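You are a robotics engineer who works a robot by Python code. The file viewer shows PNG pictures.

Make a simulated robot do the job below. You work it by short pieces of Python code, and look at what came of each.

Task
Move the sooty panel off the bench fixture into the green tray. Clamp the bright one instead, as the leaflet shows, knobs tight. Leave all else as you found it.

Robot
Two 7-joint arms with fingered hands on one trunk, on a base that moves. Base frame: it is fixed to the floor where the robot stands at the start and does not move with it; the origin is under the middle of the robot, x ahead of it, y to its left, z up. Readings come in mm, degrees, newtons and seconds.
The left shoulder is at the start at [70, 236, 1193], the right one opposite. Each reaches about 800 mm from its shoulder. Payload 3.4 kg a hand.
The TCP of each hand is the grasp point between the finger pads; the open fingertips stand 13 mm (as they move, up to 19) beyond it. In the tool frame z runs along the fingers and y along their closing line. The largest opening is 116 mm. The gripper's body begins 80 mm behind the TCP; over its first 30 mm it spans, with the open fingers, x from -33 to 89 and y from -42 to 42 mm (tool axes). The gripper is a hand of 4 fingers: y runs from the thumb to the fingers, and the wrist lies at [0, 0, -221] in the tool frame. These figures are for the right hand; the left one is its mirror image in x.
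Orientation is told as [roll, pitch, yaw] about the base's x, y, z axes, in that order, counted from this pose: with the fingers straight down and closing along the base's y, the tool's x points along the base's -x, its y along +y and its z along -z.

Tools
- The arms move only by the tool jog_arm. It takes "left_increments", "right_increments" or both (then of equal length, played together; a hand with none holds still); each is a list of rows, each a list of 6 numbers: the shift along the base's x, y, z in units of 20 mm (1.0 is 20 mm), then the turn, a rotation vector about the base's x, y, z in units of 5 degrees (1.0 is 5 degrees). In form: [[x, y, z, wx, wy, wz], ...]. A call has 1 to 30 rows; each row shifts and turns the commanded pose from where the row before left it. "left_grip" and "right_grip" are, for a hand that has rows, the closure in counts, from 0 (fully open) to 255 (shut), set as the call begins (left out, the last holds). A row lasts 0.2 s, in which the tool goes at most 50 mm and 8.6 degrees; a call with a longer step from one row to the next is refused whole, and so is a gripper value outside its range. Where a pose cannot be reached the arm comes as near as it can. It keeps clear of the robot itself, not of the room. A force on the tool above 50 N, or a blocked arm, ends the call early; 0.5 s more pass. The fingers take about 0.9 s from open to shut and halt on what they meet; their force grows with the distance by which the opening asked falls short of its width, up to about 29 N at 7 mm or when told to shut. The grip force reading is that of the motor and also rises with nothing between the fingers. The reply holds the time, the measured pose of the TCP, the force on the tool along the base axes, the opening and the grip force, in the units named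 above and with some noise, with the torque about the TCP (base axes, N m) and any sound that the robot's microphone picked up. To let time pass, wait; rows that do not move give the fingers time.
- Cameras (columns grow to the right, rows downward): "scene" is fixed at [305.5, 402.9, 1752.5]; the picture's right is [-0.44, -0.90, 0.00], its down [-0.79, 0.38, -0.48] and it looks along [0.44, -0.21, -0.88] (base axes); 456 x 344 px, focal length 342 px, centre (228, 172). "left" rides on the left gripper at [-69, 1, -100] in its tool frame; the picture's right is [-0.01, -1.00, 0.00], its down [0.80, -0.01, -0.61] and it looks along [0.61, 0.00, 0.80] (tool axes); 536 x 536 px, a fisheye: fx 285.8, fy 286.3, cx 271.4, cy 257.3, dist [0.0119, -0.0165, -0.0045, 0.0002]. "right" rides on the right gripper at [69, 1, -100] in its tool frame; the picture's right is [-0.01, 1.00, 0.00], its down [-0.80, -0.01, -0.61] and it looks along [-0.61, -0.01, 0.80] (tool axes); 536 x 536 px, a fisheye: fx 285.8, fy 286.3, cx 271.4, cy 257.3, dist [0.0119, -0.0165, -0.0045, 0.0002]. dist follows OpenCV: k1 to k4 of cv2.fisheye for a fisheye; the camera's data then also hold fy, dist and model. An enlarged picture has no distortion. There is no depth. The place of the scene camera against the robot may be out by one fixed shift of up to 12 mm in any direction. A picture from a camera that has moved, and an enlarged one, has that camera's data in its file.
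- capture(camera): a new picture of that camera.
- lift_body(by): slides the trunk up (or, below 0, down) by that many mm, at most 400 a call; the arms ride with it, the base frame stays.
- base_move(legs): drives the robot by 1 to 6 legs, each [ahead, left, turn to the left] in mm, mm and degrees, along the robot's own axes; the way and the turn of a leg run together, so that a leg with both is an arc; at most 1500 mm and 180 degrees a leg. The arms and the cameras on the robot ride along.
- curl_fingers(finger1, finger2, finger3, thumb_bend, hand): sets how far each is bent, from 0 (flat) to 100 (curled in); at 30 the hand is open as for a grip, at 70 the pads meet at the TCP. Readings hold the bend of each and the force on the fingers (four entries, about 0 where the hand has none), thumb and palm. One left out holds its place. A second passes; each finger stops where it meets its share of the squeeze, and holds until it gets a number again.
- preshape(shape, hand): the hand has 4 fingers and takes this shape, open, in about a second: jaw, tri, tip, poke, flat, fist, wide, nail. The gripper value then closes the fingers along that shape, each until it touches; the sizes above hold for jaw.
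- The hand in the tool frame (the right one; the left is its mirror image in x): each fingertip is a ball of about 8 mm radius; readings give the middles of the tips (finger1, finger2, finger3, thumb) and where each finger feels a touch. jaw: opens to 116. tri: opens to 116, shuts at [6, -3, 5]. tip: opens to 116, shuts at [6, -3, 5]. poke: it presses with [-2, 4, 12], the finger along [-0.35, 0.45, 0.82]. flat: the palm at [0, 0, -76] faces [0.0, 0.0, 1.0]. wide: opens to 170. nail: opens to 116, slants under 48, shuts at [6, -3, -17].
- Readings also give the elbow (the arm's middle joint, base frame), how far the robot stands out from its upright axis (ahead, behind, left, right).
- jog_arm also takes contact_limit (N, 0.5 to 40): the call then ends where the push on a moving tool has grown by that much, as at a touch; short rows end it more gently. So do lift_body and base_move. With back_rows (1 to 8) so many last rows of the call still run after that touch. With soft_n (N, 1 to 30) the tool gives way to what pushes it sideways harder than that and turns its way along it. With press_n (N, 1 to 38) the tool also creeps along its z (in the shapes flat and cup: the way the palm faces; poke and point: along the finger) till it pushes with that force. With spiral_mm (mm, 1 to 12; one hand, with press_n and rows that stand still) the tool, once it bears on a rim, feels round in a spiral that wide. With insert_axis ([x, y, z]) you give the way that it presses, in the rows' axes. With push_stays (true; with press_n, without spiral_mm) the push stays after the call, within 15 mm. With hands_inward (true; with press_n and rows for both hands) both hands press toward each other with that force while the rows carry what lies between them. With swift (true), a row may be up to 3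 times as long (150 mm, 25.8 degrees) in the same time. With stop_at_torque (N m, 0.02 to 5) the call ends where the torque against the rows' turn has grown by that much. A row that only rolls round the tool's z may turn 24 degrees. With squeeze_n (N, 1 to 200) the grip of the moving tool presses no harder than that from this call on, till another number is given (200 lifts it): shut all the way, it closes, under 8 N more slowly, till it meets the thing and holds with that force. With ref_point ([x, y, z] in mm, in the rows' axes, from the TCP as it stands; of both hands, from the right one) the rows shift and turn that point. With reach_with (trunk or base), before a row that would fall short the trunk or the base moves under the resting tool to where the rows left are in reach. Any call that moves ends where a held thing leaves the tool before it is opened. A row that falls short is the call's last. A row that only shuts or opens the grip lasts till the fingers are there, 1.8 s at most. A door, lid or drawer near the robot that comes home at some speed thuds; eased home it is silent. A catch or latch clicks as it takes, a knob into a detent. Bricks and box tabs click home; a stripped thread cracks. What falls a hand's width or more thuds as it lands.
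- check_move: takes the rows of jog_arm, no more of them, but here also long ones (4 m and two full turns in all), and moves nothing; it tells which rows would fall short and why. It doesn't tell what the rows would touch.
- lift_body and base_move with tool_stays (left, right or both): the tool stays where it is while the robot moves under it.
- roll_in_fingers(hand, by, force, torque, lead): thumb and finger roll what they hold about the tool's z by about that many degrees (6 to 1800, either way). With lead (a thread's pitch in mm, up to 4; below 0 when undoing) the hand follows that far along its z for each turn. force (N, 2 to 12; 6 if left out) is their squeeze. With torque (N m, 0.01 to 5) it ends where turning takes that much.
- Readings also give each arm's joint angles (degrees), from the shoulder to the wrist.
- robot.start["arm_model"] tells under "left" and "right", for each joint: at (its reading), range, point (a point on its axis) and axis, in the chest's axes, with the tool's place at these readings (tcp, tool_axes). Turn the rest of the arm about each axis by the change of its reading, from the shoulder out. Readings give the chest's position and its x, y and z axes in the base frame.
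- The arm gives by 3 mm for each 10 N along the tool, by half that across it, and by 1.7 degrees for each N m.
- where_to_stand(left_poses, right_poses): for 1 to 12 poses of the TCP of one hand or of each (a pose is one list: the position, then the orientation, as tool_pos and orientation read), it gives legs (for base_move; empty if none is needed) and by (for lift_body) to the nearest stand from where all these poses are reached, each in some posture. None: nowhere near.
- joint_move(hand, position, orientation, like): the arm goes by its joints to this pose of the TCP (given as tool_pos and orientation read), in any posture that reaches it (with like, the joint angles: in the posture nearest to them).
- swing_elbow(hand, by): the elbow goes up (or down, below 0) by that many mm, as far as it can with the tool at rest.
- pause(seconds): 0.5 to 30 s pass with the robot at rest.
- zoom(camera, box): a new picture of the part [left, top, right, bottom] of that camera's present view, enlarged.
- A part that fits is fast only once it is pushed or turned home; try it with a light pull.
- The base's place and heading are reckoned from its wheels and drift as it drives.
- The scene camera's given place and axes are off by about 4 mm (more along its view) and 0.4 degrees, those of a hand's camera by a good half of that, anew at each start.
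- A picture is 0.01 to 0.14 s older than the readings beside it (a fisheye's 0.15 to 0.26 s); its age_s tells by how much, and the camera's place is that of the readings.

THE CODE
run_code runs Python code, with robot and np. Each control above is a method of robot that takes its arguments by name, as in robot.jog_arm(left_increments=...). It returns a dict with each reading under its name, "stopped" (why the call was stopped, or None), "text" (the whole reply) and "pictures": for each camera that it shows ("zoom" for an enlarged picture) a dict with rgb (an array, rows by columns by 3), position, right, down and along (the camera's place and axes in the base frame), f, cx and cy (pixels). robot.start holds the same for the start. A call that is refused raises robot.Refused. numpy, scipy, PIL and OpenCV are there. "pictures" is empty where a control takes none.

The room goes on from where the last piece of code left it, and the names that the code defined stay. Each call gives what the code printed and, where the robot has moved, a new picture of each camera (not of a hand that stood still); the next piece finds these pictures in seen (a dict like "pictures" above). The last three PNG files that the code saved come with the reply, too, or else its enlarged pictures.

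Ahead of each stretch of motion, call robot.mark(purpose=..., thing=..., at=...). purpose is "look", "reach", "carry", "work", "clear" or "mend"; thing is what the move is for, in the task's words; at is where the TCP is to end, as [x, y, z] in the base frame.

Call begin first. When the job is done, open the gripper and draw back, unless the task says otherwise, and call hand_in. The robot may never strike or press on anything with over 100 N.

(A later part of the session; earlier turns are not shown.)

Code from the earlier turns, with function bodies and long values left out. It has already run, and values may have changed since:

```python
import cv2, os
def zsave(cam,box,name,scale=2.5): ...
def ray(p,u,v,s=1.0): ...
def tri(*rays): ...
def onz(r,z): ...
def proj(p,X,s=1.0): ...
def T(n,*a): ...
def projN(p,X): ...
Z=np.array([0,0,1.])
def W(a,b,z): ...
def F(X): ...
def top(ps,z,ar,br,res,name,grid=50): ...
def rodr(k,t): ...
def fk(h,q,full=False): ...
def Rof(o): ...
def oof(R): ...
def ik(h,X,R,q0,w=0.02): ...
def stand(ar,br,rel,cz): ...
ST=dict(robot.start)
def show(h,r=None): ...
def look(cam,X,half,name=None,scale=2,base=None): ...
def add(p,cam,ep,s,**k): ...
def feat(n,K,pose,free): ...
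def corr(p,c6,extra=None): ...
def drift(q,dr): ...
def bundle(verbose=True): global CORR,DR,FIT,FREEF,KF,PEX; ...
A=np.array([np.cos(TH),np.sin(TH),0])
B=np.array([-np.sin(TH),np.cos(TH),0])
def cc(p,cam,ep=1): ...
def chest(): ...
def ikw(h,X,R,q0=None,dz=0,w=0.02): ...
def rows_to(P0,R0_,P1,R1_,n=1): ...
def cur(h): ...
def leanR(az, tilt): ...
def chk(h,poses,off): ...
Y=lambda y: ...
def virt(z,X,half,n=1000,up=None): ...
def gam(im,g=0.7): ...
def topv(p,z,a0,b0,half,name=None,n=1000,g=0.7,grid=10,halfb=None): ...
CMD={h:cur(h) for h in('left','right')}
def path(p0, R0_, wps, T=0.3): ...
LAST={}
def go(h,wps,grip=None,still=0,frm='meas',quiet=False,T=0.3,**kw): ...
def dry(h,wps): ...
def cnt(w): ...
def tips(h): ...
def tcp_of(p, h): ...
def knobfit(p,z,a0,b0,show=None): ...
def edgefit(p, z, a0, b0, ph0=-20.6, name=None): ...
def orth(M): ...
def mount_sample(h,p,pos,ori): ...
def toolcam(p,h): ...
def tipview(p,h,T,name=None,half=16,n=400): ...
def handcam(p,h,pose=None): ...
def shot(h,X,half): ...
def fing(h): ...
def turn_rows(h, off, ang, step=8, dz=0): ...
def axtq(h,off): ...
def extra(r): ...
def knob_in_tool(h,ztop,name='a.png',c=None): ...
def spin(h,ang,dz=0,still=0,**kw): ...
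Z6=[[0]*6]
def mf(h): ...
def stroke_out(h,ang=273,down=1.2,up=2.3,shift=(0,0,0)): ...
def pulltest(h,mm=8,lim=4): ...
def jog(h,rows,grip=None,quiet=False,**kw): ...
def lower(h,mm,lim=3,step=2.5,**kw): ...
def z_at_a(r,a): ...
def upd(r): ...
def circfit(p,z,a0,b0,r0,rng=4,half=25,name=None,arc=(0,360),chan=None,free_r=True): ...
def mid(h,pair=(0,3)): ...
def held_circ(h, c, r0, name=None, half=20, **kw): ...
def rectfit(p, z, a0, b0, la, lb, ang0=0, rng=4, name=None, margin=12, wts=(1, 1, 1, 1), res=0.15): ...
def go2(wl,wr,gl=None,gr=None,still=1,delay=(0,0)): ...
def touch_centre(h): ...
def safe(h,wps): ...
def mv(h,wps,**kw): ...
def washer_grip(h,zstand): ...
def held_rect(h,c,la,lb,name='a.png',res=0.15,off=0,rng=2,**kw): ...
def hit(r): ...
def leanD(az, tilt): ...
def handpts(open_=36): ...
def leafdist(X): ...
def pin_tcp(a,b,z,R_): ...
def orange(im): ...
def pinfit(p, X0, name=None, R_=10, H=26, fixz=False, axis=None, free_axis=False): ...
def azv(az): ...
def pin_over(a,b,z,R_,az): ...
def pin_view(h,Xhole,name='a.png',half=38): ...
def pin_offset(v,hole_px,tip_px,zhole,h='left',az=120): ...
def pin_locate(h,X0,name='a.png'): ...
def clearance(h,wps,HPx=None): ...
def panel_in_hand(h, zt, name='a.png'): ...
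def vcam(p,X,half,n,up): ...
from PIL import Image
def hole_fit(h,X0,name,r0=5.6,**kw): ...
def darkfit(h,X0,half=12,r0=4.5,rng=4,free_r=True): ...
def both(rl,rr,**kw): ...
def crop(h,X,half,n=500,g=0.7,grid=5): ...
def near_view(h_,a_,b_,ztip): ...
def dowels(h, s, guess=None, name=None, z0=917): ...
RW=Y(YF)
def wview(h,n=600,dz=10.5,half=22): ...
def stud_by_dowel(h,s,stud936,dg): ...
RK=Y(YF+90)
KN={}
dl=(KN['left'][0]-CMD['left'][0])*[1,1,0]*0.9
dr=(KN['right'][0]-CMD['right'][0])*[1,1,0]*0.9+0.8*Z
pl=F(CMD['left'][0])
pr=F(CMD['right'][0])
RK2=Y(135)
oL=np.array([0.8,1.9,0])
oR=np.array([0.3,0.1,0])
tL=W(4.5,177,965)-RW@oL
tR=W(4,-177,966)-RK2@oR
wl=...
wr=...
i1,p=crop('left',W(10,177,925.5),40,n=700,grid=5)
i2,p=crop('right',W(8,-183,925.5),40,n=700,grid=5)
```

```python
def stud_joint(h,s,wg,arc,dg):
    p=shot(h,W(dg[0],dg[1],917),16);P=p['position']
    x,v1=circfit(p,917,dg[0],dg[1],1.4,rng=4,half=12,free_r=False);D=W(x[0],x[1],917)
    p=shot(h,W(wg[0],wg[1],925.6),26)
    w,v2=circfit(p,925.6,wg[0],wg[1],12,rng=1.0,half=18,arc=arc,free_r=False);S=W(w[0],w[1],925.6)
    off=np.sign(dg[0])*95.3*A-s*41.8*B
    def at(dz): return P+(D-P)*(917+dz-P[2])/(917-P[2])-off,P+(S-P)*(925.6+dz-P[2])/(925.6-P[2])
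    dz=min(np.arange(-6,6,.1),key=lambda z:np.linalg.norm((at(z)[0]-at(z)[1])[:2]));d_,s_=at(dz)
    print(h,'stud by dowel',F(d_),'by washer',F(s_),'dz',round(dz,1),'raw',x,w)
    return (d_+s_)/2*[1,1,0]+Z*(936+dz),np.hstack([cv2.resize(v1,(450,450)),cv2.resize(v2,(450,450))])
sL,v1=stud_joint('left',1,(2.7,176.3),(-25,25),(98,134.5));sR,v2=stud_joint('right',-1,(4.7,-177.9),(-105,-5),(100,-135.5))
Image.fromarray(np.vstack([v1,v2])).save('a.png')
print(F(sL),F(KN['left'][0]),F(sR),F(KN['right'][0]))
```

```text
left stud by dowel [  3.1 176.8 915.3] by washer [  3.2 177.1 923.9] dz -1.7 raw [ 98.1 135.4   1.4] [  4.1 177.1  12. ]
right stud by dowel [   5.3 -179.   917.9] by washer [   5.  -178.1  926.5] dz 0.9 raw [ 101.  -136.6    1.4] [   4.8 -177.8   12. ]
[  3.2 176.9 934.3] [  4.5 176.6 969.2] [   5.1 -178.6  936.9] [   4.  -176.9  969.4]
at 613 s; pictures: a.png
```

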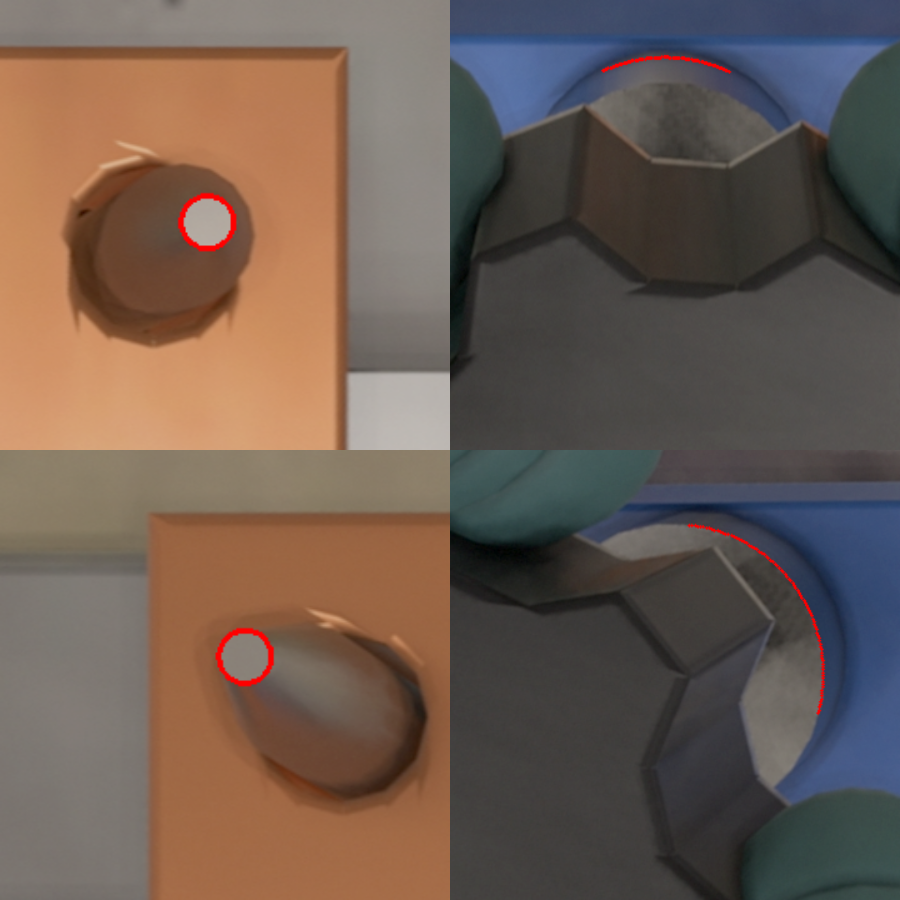

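```python
robot.mark(purpose='work',thing='knobs',at=[float(x) for x in W(3.3,175.6,953)])
both([[*((-2.0*A+0.5*B-2*Z)/20),0,0,0]],[[*((1.2*A-1.6*B-2*Z)/20),0,0,0]])
for h_ in ('left','right'):
    r=lower(h_,16,lim=4,step=1.25);fing(h_);print(F(CMD[h_][0]))
sL2,v1=stud_joint('left',1,(2.2,177),(-25,25),(98,135.4));sR2,v2=stud_joint('right',-1,(4.9,-177.9),(-105,-5),(101,-136.6))
Image.fromarray(np.vstack([v1,v2])).save('a.png')
for h_ in ('left','right'):
    KN[h_]=knob_in_tool(h_,CMD[h_][0][2]+3.5,name=None)
```

```text
left t 614.4 F [  4.8 176.2 962.2] ori [0.0, -0.1, 12.2] force [-0.3, 1.3, 0.0] tq [0.02, 0.0, 0.0] w 20.2 gf 9.9 stop None
right t 614.4 F [   3.6 -177.8  964.6] ori [0.2, 0.1, 134.8] force [0.6, 0.0, -0.6] tq [0.0, 0.0, -0.02] w 22.4 gf 14.0 stop None
left t 617.1 F [  3.5 177.  951. ] ori [0.0, -0.1, 12.2] force [2.9, 0.0, -2.9] tq [-0.03, 0.02, 0.0] w 20.2 gf 11.2 stop stopped in row 11 (left hand): the force on the tool changed by as much as was asked; the commanded pose now lies on the row's line, as far along as the tool got
   >> stopped in row 11 (left hand): the force on the tool changed by as much as was asked; the commanded pose now lies on the row's line, as far along as t
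  bend [63.0, 62.0, 64.0, 64.0] ff [12.4, 11.5, 11.5, 0.1, 12.0, 0.0] tips [[-19.0, 19.2, 3.4], [19.6, 19.0, 3.6], [19.6, -17.5, 4.3], [-19.4, -15.8, 3.8]] touch [[-15.2, 15.1, 4.3], [14.8, 16.2, 4.6], [15.1, -13.7, 4.2], [-15.5, -12.9, 4.0]] mean None
[  3.3 175.6 951. ]
right t 619.9 F [   2.7 -176.7  952.6] ori [0.2, 0.1, 134.8] force [-2.0, 0.4, -1.3] tq [-0.02, 0.04, -0.02] w 21.8 gf 13.9 stop stopped in row 11 (right hand): the force on the tool changed by as much as was asked; the commanded pose now lies on the row's line, as far along as the tool got
   >> stopped in row 11 (right hand): the force on the tool changed by as much as was asked; the commanded pose now lies on the row's line, as far along as 
  bend [64.0, 64.0, 63.0, 62.0] ff [14.8, 16.0, 14.8, 0.0, 13.6, 0.0] tips [[18.2, 17.7, 4.7], [-19.0, 16.7, 5.8], [-18.9, -17.9, 3.7], [18.5, -18.2, 3.5]] touch [[15.6, 14.4, 3.6], [-15.4, 14.3, 4.2], [-15.3, -13.8, 4.7], [14.9, -14.9, 3.6]] mean None
[   5.1 -178.3  952.6]
left stud by dowel [  2.8 178.5 918.8] by washer [  2.1 176.8 927.4] dz 1.8 raw [ 98.4 136.2   1.4] [  1.1 176.8  12. ]
right stud by dowel [   6.3 -178.5  915.4] by washer [   6.1 -177.9  924. ] dz -1.6 raw [ 100.9 -137.9    1.4] [   6.5 -178.6   12. ]
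  knob F [  2.5 177.  955.2] tool [ 0.8  1.4 -4.2] phase 21.284 score 4.5
  knob F [   5.3 -178.6  956.1] tool [ 0.3  0.  -3.5] phase 0.16 score 4.07
at 620 s; pictures: scene, right, left, a.png
```

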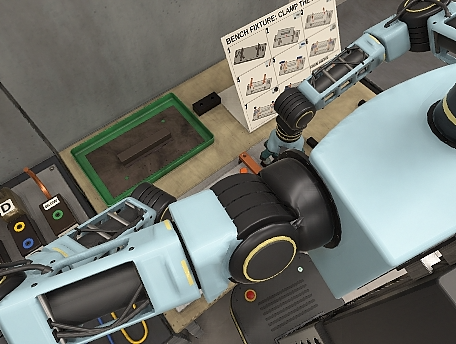

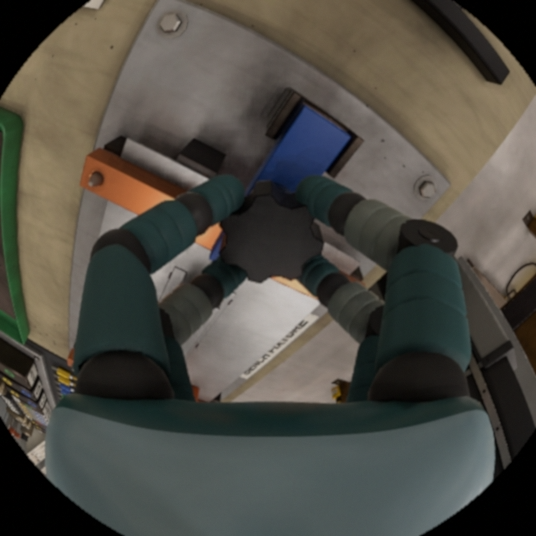

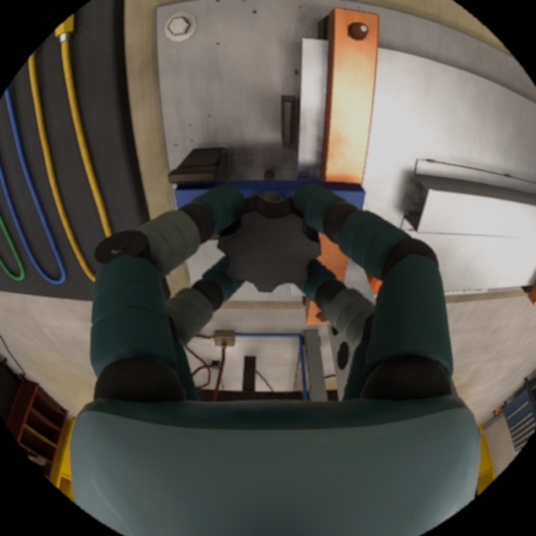

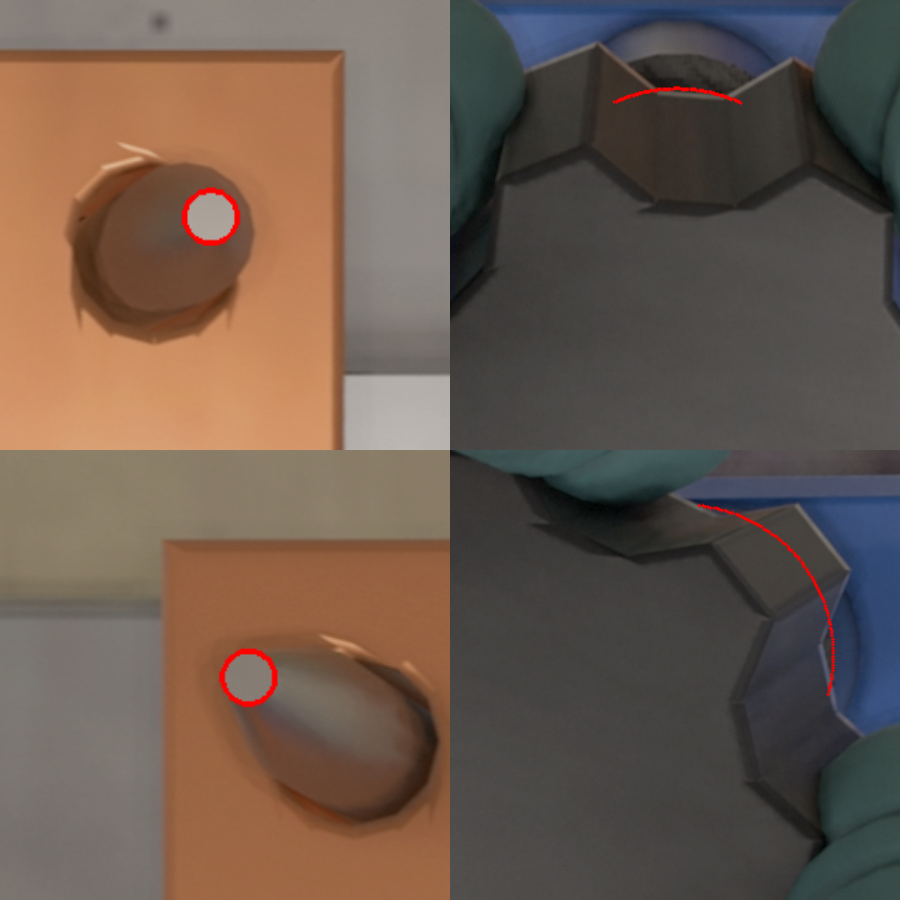

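```python
def tq(h): return ST[h+'_ft_torque'][2]
def rep():
    for h_ in ('left','right'):
        print(h_,'F',F(ST[h_+'_tool_pos']),'cmd',F(CMD[h_][0]),'yaw',ST[h_+'_orientation'][2],'mean',ST.get(h_+'_mean force'),'tq',ST[h_+'_ft_torque'],'ff',ST[h_+'_finger forces'],'q7',ST[h_+'_joint angles'][-1])
rl=[[*((0.6*A-1.0*Z)/20),0,0,0]];rr=[[*((-0.5*A-0.8*Z)/20),0,0,0]]
r=both(rl+Z6*3,rr+Z6*3);rep()
rl=turn_rows('left',[0.8,1.4,0],-270,23,-1.0)+Z6*3;rr=turn_rows('right',[0.3,0,0],-270,23,-1.0)+Z6*3
r=both(rl,rr,stop_at_torque=0.5);extra(r);rep()
for h_ in ('left','right'):
    KN[h_]=knob_in_tool(h_,CMD[h_][0][2]+3.5,name=None)
```

```text
left t 621.4 F [  2.8 176.9 951.5] ori [0.0, -0.1, 12.2] force [-0.2, -0.7, 1.3] tq [0.01, 0.05, 0.0] w 21.0 gf 9.9 stop None
right t 621.4 F [   2.6 -176.8  952.4] ori [0.1, 0.1, 134.8] force [-0.4, 1.1, 3.3] tq [0.02, 0.03, -0.02] w 22.0 gf 13.7 stop None
left F [  2.8 176.9 951.5] cmd [  3.9 175.6 950. ] yaw 12.2 mean [0.33, -0.03, 1.32] tq [0.01, 0.05, 0.0] ff [11.4, 13.0, 11.8, 0.0, 12.3, 0.0] q7 157.8
right F [   2.6 -176.8  952.4] cmd [   4.6 -178.3  951.8] yaw 134.8 mean [-1.22, 0.87, 3.1] tq [0.02, 0.03, -0.02] ff [14.7, 15.7, 15.5, 0.0, 14.6, 0.0] q7 -128.7
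left t 625.0 F [  5.3 177.6 950. ] ori [0.1, -0.1, 102.3] force [-0.7, 2.4, 0.1] tq [0.04, -0.03, 0.05] w 20.8 gf 9.8 stop None
right t 625.0 F [   4.3 -176.7  951.7] ori [0.2, -0.1, -135.4] force [0.5, 2.5, 2.9] tq [-0.01, 0.03, 0.02] w 22.4 gf 13.4 stop None
   >> left joints allow a turn about the tool's z of: [130.0, -280.0] | right joints allow a turn about the tool's z of: [90.0, -320.0]
left F [  5.3 177.6 950. ] cmd [  4.5 177.8 949. ] yaw 102.3 mean [0.08, 1.13, -0.94] tq [0.04, -0.03, 0.05] ff [12.4, 12.5, 12.3, 0.0, 12.6, 0.1] q7 -112.8
right F [   4.3 -176.7  951.7] cmd [   4.5 -178.7  950.8] yaw -135.4 mean [1.3, 1.35, 3.15] tq [-0.01, 0.03, 0.02] ff [16.8, 16.0, 16.3, 0.0, 16.2, 0.0] q7 115.9
  knob F [  3.  177.3 953.6] tool [ 0.5  1.5 -4.5] phase 8.48 score 4.03
  knob F [   5.  -178.3  954.7] tool [ 0.6 -0.  -3.9] phase -11.941 score 3.44
at 625 s; pictures: scene, right, left, 962_zoom.png, 964_zoom.png
```

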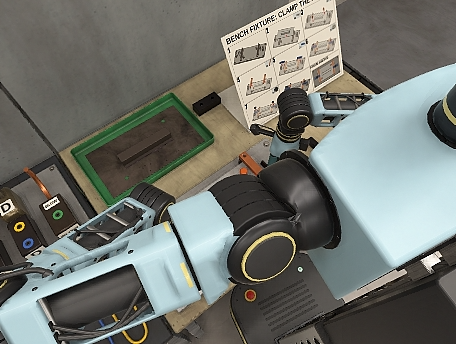

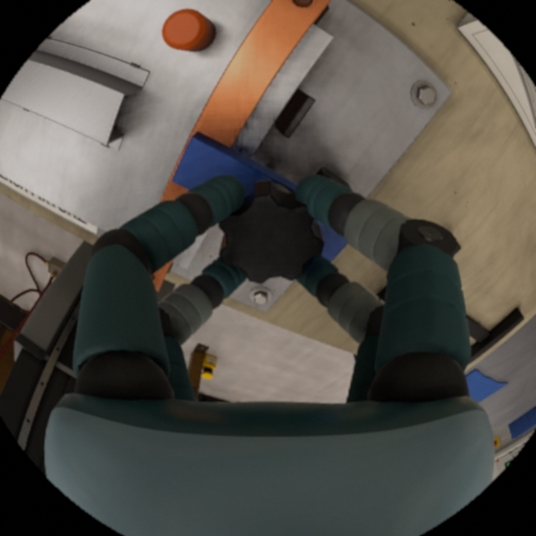

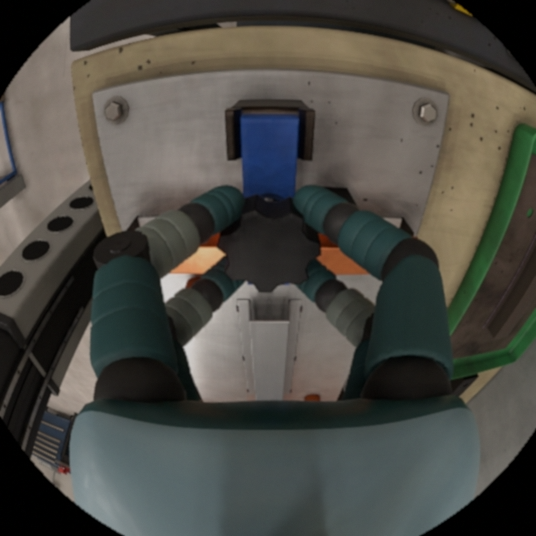

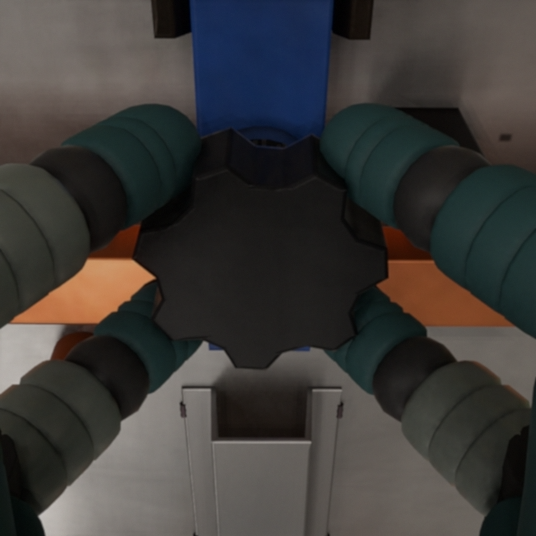

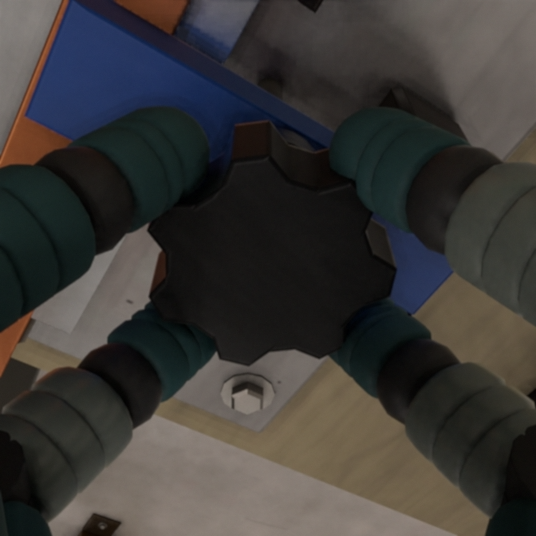

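```python
def addshift(rows,d):
    for w in rows: w[:3]=list(np.array(w[:3])+np.array(d)/20/len(rows))
    return rows
def stroke_in(dl=(0,0,0),dr=(0,0,0),ang=270,lim=0.35,sq=14):
    rl=Z6+addshift(turn_rows('left',[0,0,0],ang,23.9,0),dl);rr=Z6+addshift(turn_rows('right',[0,0,0],ang,23.9,0),dr)
    a=dict(left_increments=[list(map(float,w)) for w in rl],right_increments=[list(map(float,w)) for w in rr])
    import io,contextlib
    with contextlib.redirect_stdout(io.StringIO()):
        r=both(rl,rr,left_grip=int(cnt(44)),right_grip=int(cnt(44)))
    if r['stopped']: print(r['stopped']);rep();return False
    dz=-1.25*ang/360
    rl=Z6*3+turn_rows('left',[0,0,0],-ang,23.9,dz)+Z6*2;rr=Z6*3+turn_rows('right',[0,0,0],-ang,23.9,dz)+Z6*2
    with contextlib.redirect_stdout(io.StringIO()):
        r=both(rl,rr,left_grip=255,right_grip=255,squeeze_n=sq,stop_at_torque=lim)
    print('t',r['t'],r['stopped']);rep()
    for h_ in ('left','right'):
        KN[h_]=knob_in_tool(h_,CMD[h_][0][2]+3.5,name=None)
    return not r['stopped']
dl=W(3.6,177.4,950)-CMD['left'][0];dr=W(4.8,-178.3,951.6)-CMD['right'][0]
ok=stroke_in(dl,dr)
```

```text
t 633.4 None
left F [  2.8 178.2 949.4] cmd [  3.6 177.4 949.1] yaw 102.2 mean [1.23, -3.96, 0.24] tq [-0.05, -0.01, 0.01] ff [13.3, 14.0, 14.8, 0.1, 12.3, 0.0] q7 -111.6
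right F [   3.1 -176.8  951.5] cmd [   4.8 -178.3  950.7] yaw -135.7 mean [1.0, 5.61, 0.98] tq [0.06, -0.03, 0.04] ff [14.3, 12.1, 13.6, 0.1, 15.7, 0.0] q7 116.8
  knob F [  4.  176.7 953.2] tool [ 0.7 -0.4 -4.2] phase -4.569 score 3.64
  knob F [   4.9 -178.4  954.9] tool [ 0.   0.2 -4.3] phase -24.545 score 3.41
at 633 s; pictures: scene, 969_zoom.png, 971_zoom.png
```

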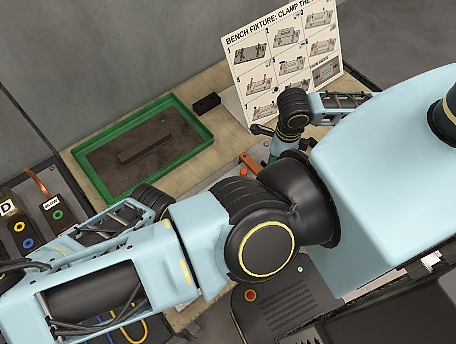

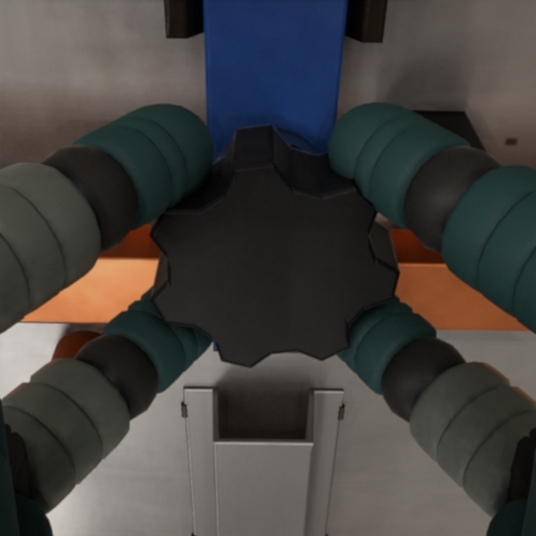

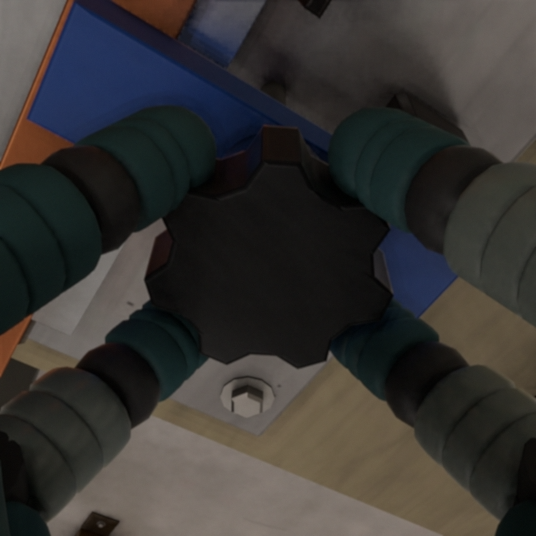

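```python
for i in range(3):
    ok=stroke_in()
    if not ok or max(abs(tq('left')),abs(tq('right')))>0.15: break
print(i)
```

```text
t 642.2 None
left F [  2.6 176.5 949.3] cmd [  3.6 177.4 948.1] yaw 102.0 mean [2.01, -5.38, -0.13] tq [0.0, -0.01, 0.05] ff [12.4, 12.7, 15.5, 0.0, 11.2, 0.0] q7 -111.8
right F [   4.3 -177.8  949.2] cmd [   4.8 -178.3  949.7] yaw -135.2 mean [1.46, 0.45, -0.03] tq [0.03, 0.01, 0.03] ff [15.1, 13.6, 14.0, 0.0, 11.5, 0.1] q7 116.9
  knob F [  4.  177.3 952.2] tool [ 0.1 -0.4 -4.1] phase -18.005 score 3.65
  knob F [   4.8 -177.4  954.4] tool [ 0.5 -0.8 -4.7] phase 16.551 score 3.58
t 651.5 None
left F [  2.1 177.4 947.1] cmd [  3.6 177.4 947.2] yaw 101.9 mean [2.4, -5.66, 0.2] tq [-0.05, -0.06, 0.06] ff [12.2, 13.1, 15.6, 0.0, 10.9, 0.0] q7 -113.2
right F [   3.2 -175.8  949.4] cmd [   4.8 -178.3  948.8] yaw -135.1 mean [1.16, 0.77, 0.27] tq [0.03, -0.02, 0.04] ff [11.9, 10.9, 11.5, 0.1, 10.5, 0.1] q7 117.0
  knob F [  4.  177.2 951.7] tool [ 0.2 -0.3 -4.6] phase 20.177 score 4.04
  knob F [   4.9 -177.5  953.1] tool [ 0.5 -0.7 -4.3] phase 4.359 score 4.09
t 661.1 None
left F [  2.5 177.  946.7] cmd [  3.6 177.4 946.2] yaw 101.8 mean [1.5, -4.86, -0.16] tq [-0.02, 0.01, 0.03] ff [12.9, 12.7, 14.8, 0.1, 9.1, 0.1] q7 -112.9
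right F [   4.4 -178.2  947.1] cmd [   4.8 -178.3  947.9] yaw -135.6 mean [3.28, 3.92, 0.23] tq [0.01, -0.03, 0.05] ff [15.4, 12.0, 12.9, 0.0, 12.8, 0.0] q7 117.4
  knob F [  4.5 177.5 950.3] tool [-0.1 -0.8 -4.1] phase 7.936 score 3.98
  knob F [   5.1 -177.1  953.5] tool [ 0.9 -0.8 -5.6] phase -9.203 score 3.77
2
at 661 s; pictures: scene, right, 984_zoom.png, 988_zoom.png, 990_zoom.png
```

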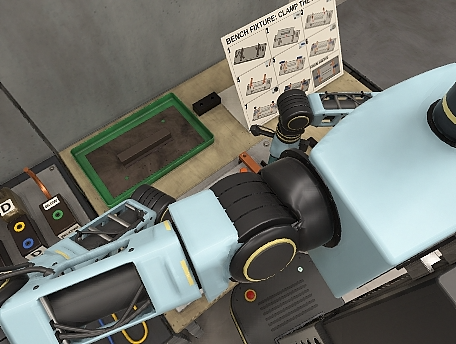

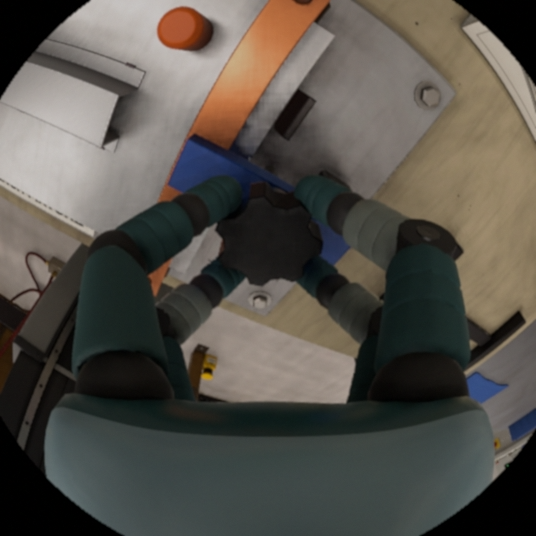

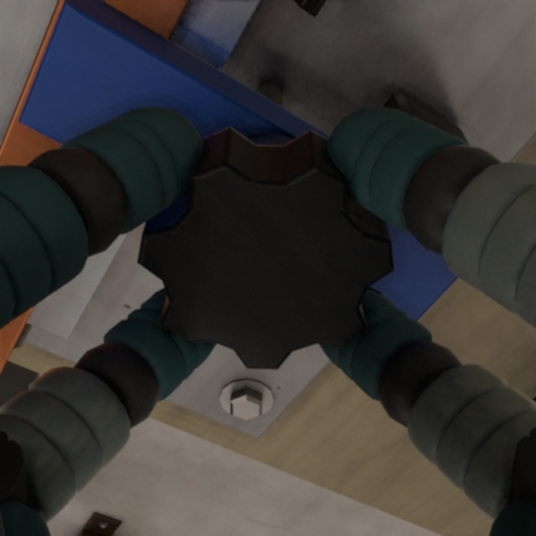

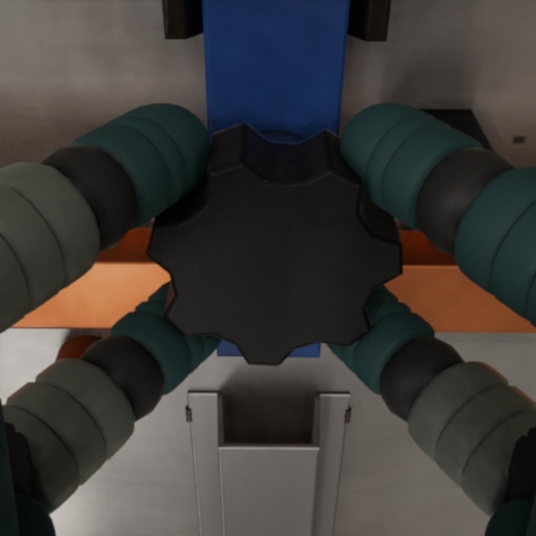

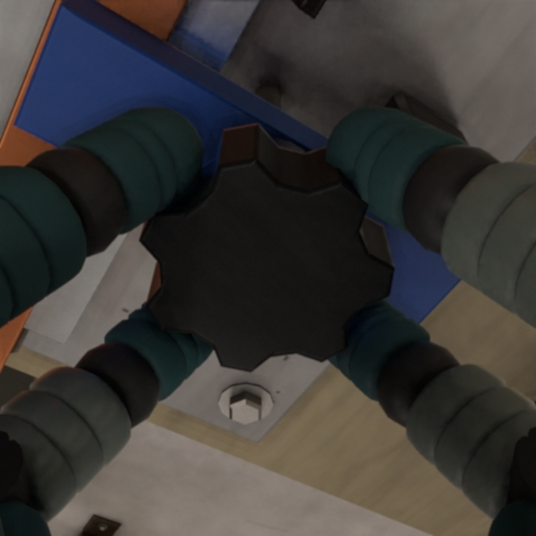

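```python
def rewind(hs,ang=270,sq=18):
    rows={h_:(Z6+turn_rows(h_,[0,0,0],ang[h_] if isinstance(ang,dict) else ang,23.9,0) if h_ in hs else Z6) for h_ in ('left','right')}
    r=both(rows['left'],rows['right'],**{h_+'_grip':int(cnt(44)) for h_ in hs})
    r=both(Z6*5,Z6*5,squeeze_n=sq,**{h_+'_grip':255 for h_ in hs})
rewind(('left','right'));rep()
def turn_until(h,ang,lim,step=12):
    keep=CMD[h];y0=ST[h+'_orientation'][2]
    r=jog(h,turn_rows(h,[0,0,0],-ang,step,-1.25*ang/360)+Z6*2,stop_at_torque=lim,quiet=True)
    y1=ST[h+'_orientation'][2];turned=(y0-y1+20)%360-20
    if r['stopped']: CMD[h]=(keep[0]-Z*1.25*turned/360,Y(y1))
    print(h,'turned',round(turned,1),'tq',ST[h+'_ft_torque'],'force',ST[h+'_contact_force'],'ff',ST[h+'_finger forces'],'z',ST[h+'_tool_pos'][2],'stop' if r['stopped'] else '');extra(r)
    k=knob_in_tool(h,CMD[h][0][2]+4,name=None);return turned,k[2]
turn_until('left',270,0.25)
```

```text
left t 666.1 F [  3.1 178.4 946.3] ori [0.2, 0.0, 12.3] force [0.2, 0.0, -0.2] tq [0.0, -0.05, 0.01] w 44.4 gf 0.1 stop None
right t 666.1 F [   4.  -178.6  946.6] ori [0.1, -0.1, 135.0] force [0.2, 1.2, 0.2] tq [-0.03, -0.02, -0.02] w 44.9 gf 0.0 stop None
left t 669.3 F [  2.2 178.3 945.8] ori [0.2, 0.1, 12.3] force [-1.8, 0.2, 0.0] tq [0.02, 0.05, 0.06] w 25.1 gf 18.5 stop None
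right t 669.3 F [   3.1 -177.9  946.2] ori [0.1, -0.1, 134.9] force [2.9, 2.9, 0.2] tq [0.04, -0.02, 0.07] w 23.1 gf 18.0 stop None
left F [  2.2 178.3 945.8] cmd [  3.6 177.4 946.2] yaw 12.3 mean [-0.57, 0.46, 0.07] tq [0.02, 0.05, 0.06] ff [16.7, 15.1, 16.3, 0.0, 13.7, 0.0] q7 157.5
right F [   3.1 -177.9  946.2] cmd [   4.8 -178.3  947.9] yaw 134.9 mean [0.84, 0.63, 0.06] tq [0.04, -0.02, 0.07] ff [12.3, 13.4, 12.8, 0.0, 14.2, 0.0] q7 -128.3
   >> stopped in row 18 (left hand): the torque grew by the amount asked; the commanded pose is now the measured one
left turned 191.2 tq [-0.04, -0.03, -0.25] force [0.1, -2.4, -0.5] ff [21.2, 15.4, 21.5, 0.0, 14.4, 0.0] z 945.2 stop
   >> left joints allow a turn about the tool's z of: [130.0, -200.0] | stopped in row 18 (left hand): the torque grew by the amount asked; the commanded pose is now the measured one
  knob F [  4.  178.5 950.3] tool [ 0.2 -1.1 -4.7] phase 22.097 score 2.81
at 673 s; pictures: scene, right, left, 996_zoom.png
```

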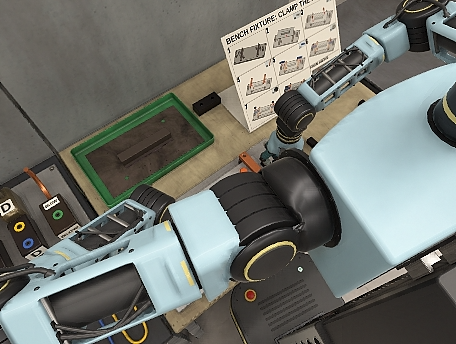

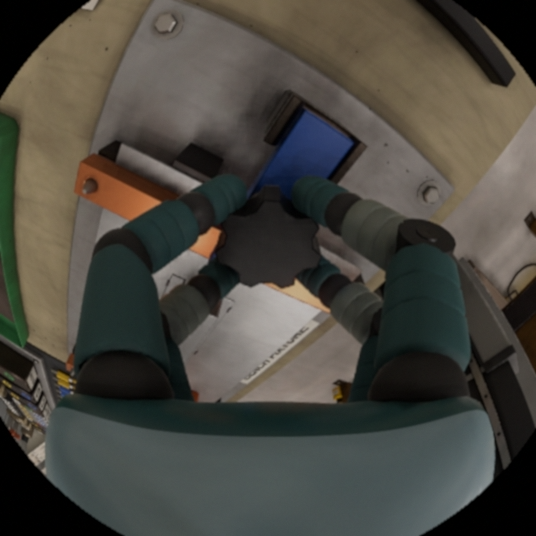

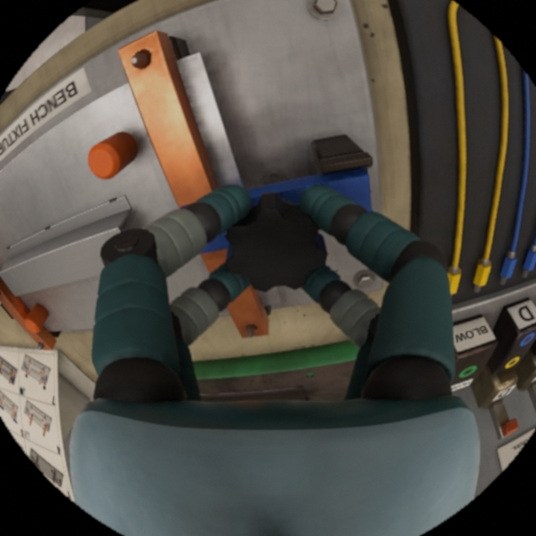

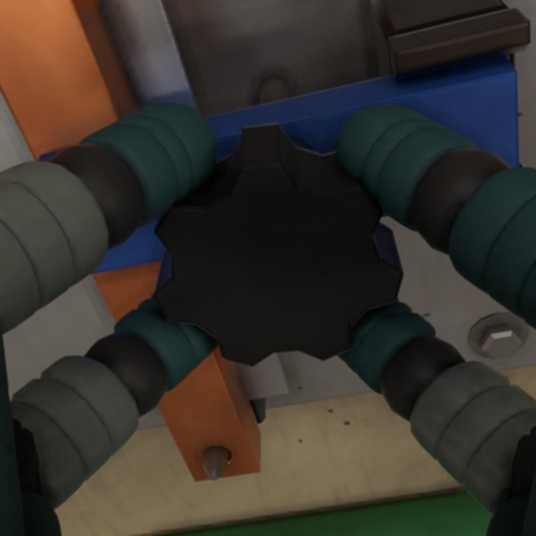

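```python
def nudge(h,ang,n=2,still=2):
    r=jog(h,turn_rows(h,[0,0,0],-ang,ang/n+1e-6,-1.25*ang/360)+Z6*still,quiet=True)
    import io,contextlib
    with contextlib.redirect_stdout(io.StringIO()):
        k=knob_in_tool(h,CMD[h][0][2]+4.5,name=None)
    print(h,'yaw',ST[h+'_orientation'][2],'tq',ST[h+'_ft_torque'],'mean',ST.get(h+'_mean force'),'ff',ST[h+'_finger forces'],'phase',round(k[2],1),r['stopped'])
    return ST[h+'_ft_torque'][2]
for i in range(5):
    t_=nudge('left',6)
    if abs(t_)>0.55: break
```

```text
left yaw 176.3 tq [0.0, 0.02, 0.31] mean [-2.23, -1.62, 0.16] ff [18.4, 18.7, 17.5, 0.0, 16.8, 0.0] phase 18.2 None
left yaw 170.9 tq [-0.02, -0.03, 0.54] mean [-0.76, -2.68, -0.19] ff [17.8, 21.7, 15.9, 0.0, 18.7, 0.0] phase 14.5 None
left yaw 165.0 tq [-0.04, 0.01, 0.61] mean [0.75, -4.38, 0.1] ff [17.2, 25.2, 14.9, 0.0, 21.3, 0.0] phase 9.6 None
at 678 s; pictures: scene, left, 1000_zoom.png, 1003_zoom.png, 1006_zoom.png
```

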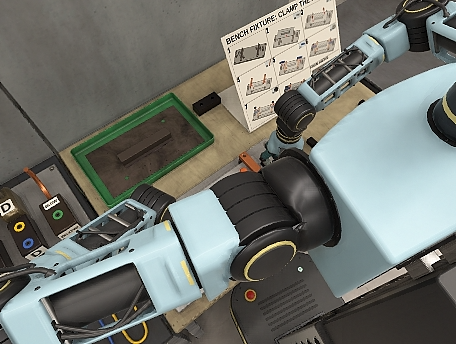

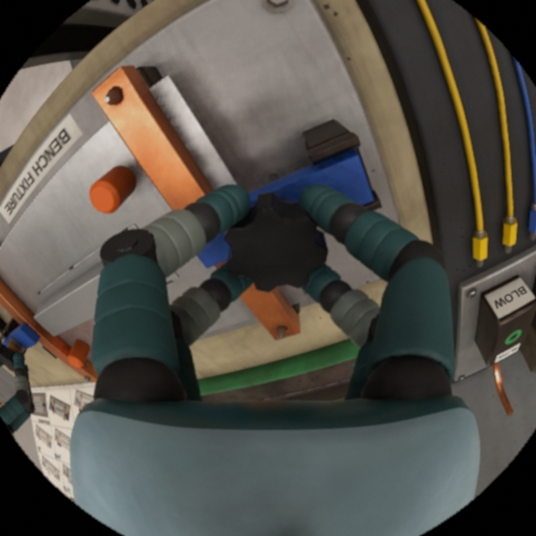

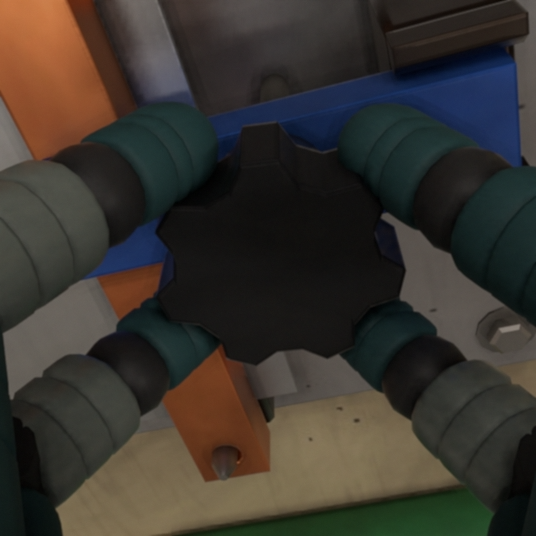

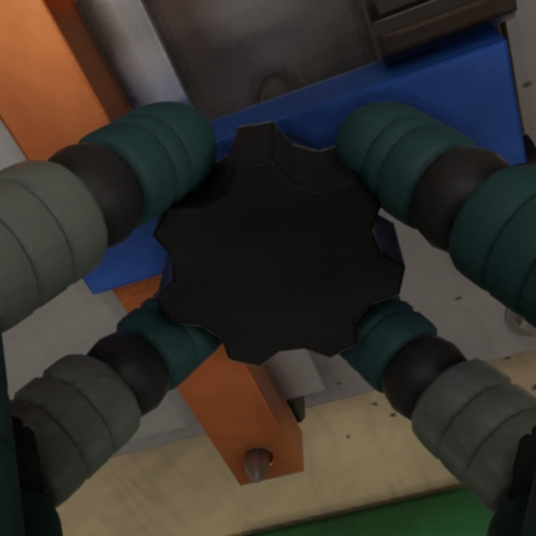

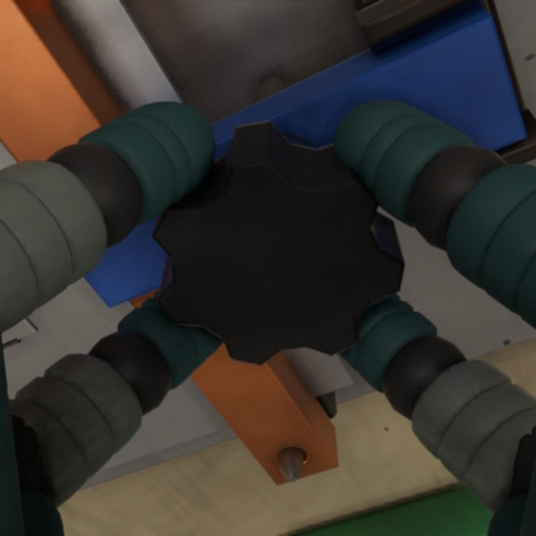

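```python
for i in range(3):
    t_=nudge('left',6);extra(LAST['r'])
    if abs(t_)>0.85: break
```

```text
left yaw 158.9 tq [0.02, 0.04, 0.74] mean [1.82, -4.65, 0.06] ff [16.9, 26.2, 15.0, 0.1, 23.8, 0.0] phase 4.4 None
   >> left joints allow a turn about the tool's z of: [110.0, -230.0]
left yaw 153.2 tq [0.03, 0.05, 0.78] mean [1.7, -5.08, -0.2] ff [17.0, 27.4, 14.7, 0.1, 28.8, 0.0] phase 0.8 None
   >> left joints allow a turn about the tool's z of: [100.0, -230.0]
left yaw 147.5 tq [0.01, 0.05, 0.87] mean [0.97, -6.16, 0.11] ff [16.9, 28.6, 14.4, 0.0, 29.2, 0.1] phase -4.0 None
   >> left joints allow a turn about the tool's z of: [100.0, -240.0]
at 682 s; pictures: scene, left, 1010_zoom.png, 1013_zoom.png, 1016_zoom.png
```

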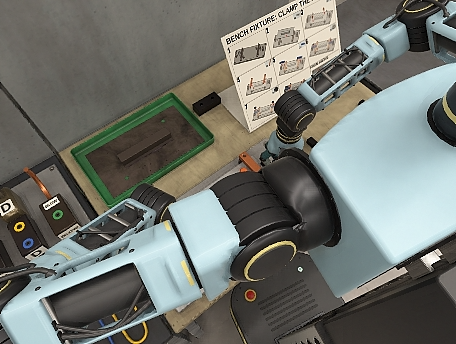

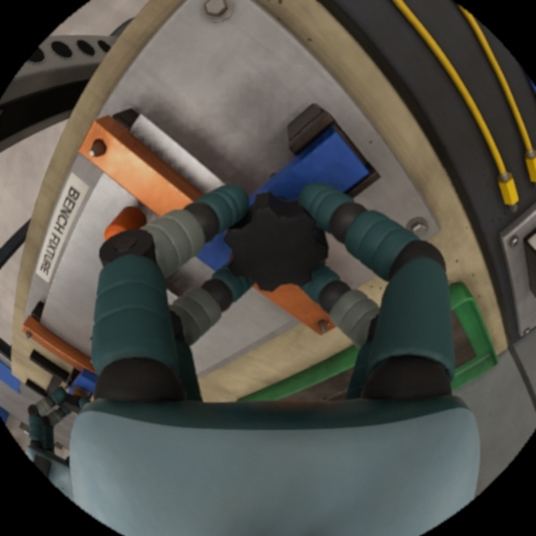

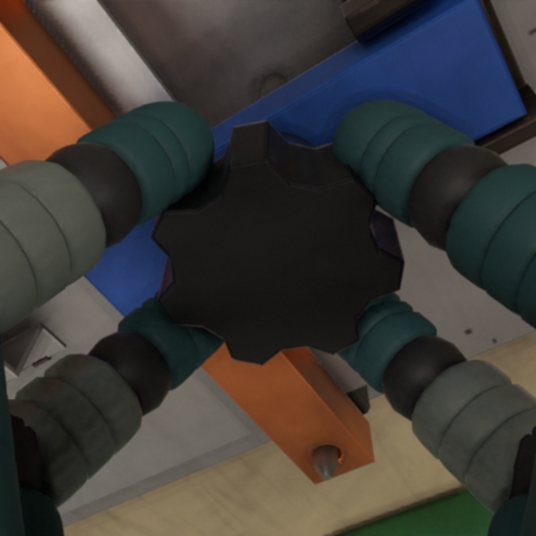

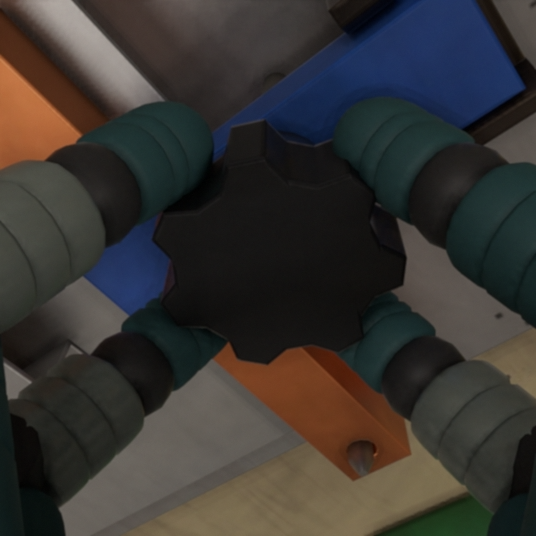

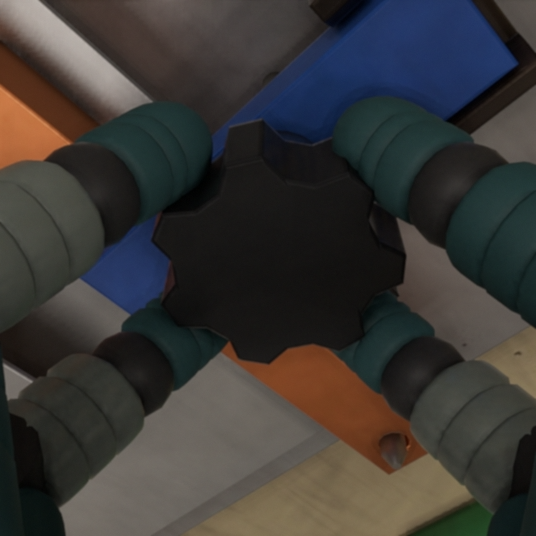

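```python
jog('left',Z6*2,grip=cnt(50),quiet=True);show('left')
kL=knob_in_tool('left',CMD['left'][0][2]+4.5,name=None)
robot.mark(purpose='work',thing='right knob',at=[float(x) for x in W(4.8,-178.3,947)])
turn_until('right',270,0.25)
```

```text
left t 684.6 F [  2.9 176.7 945.3] ori [0.8, -0.5, 148.6] force [-0.1, -0.6, 0.0] tq [0.01, 0.0, 0.02] w 50.6 gf 0.0 stop None
  knob F [  4.1 178.1 950.2] tool [-0.1 -0.8 -4.7] phase -3.172 score 4.17
   >> stopped in row 16 (right hand): the torque grew by the amount asked; the commanded pose is now the measured one
right turned 170.7 tq [0.03, -0.02, -0.33] force [-0.9, 4.4, 1.3] ff [19.4, 22.2, 15.1, 0.0, 19.8, 0.1] z 944.5 stop
   >> right joints allow a turn about the tool's z of: [190.0, -220.0] | stopped in row 16 (right hand): the torque grew by the amount asked; the commanded pose is now the measured one
  knob F [   5.6 -178.7  952.8] tool [-0.8  0.3 -5.6] phase -25.094 score 3.24
at 688 s; pictures: scene, right, left, 1020_zoom.png, 1023_zoom.png
```

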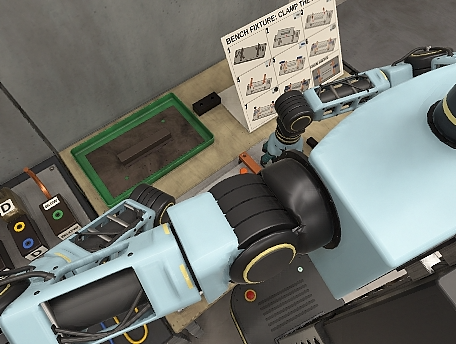

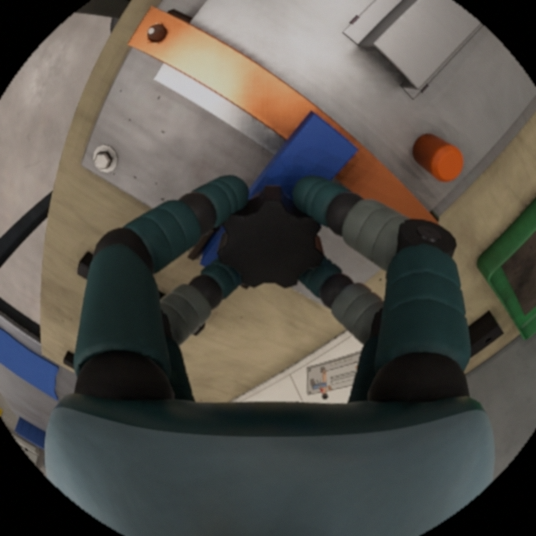

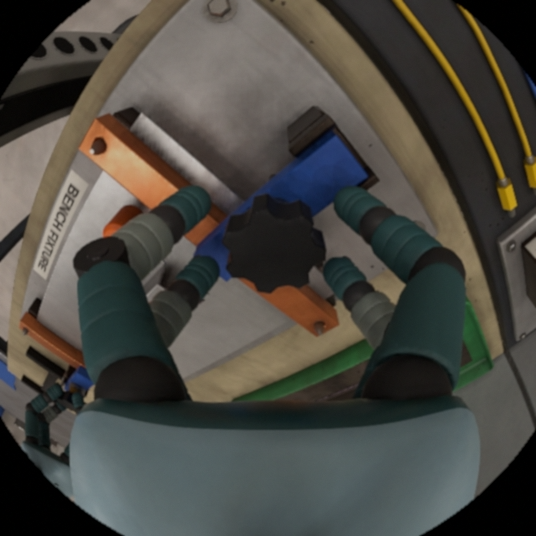

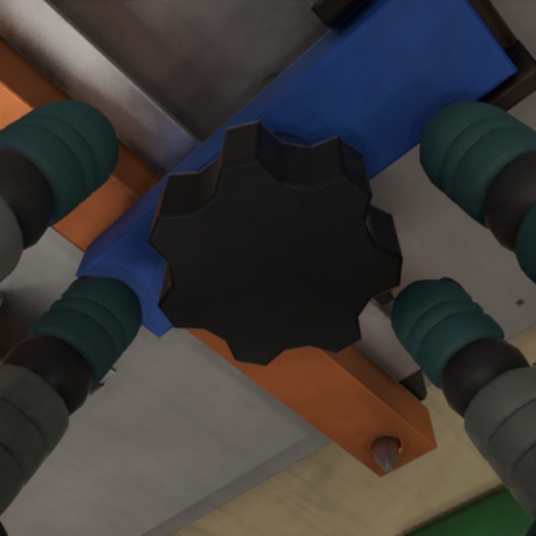

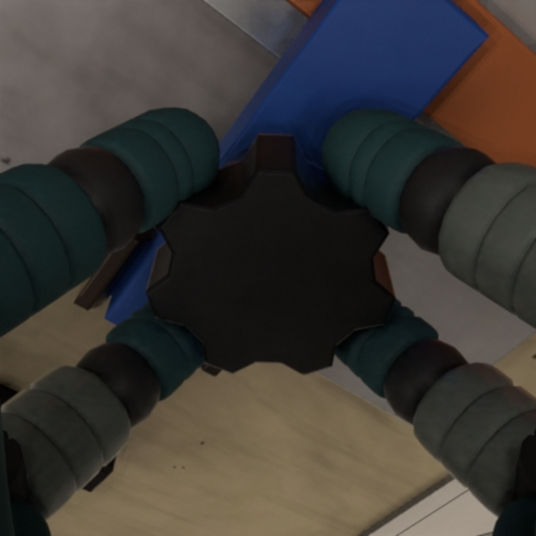

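```python
t_=nudge('right',22,n=5);extra(LAST['r'])
for i in range(5):
    if t_>0.85: break
    t_=nudge('right',float(np.clip((0.9-t_)/0.016,4,12)),n=3);extra(LAST['r'])
```

```text
right yaw -56.4 tq [0.05, 0.0, 0.63] mean [0.55, 5.07, 0.25] ff [26.6, 16.8, 27.1, 0.0, 18.3, 0.0] phase 9.3 None
   >> right joints allow a turn about the tool's z of: [170.0, -240.0]
right yaw -67.7 tq [0.05, -0.01, 0.82] mean [-0.23, 3.25, -0.09] ff [29.0, 14.7, 29.6, 0.0, 15.8, 0.0] phase -1.0 None
   >> right joints allow a turn about the tool's z of: [160.0, -250.0]
right yaw -72.6 tq [0.07, 0.02, 0.9] mean [0.16, 3.76, 0.19] ff [30.3, 15.1, 31.2, 0.1, 17.7, 0.0] phase -5.3 None
   >> right joints allow a turn about the tool's z of: [150.0, -260.0]
at 694 s; pictures: scene, right, 1027_zoom.png, 1030_zoom.png, 1033_zoom.png
```

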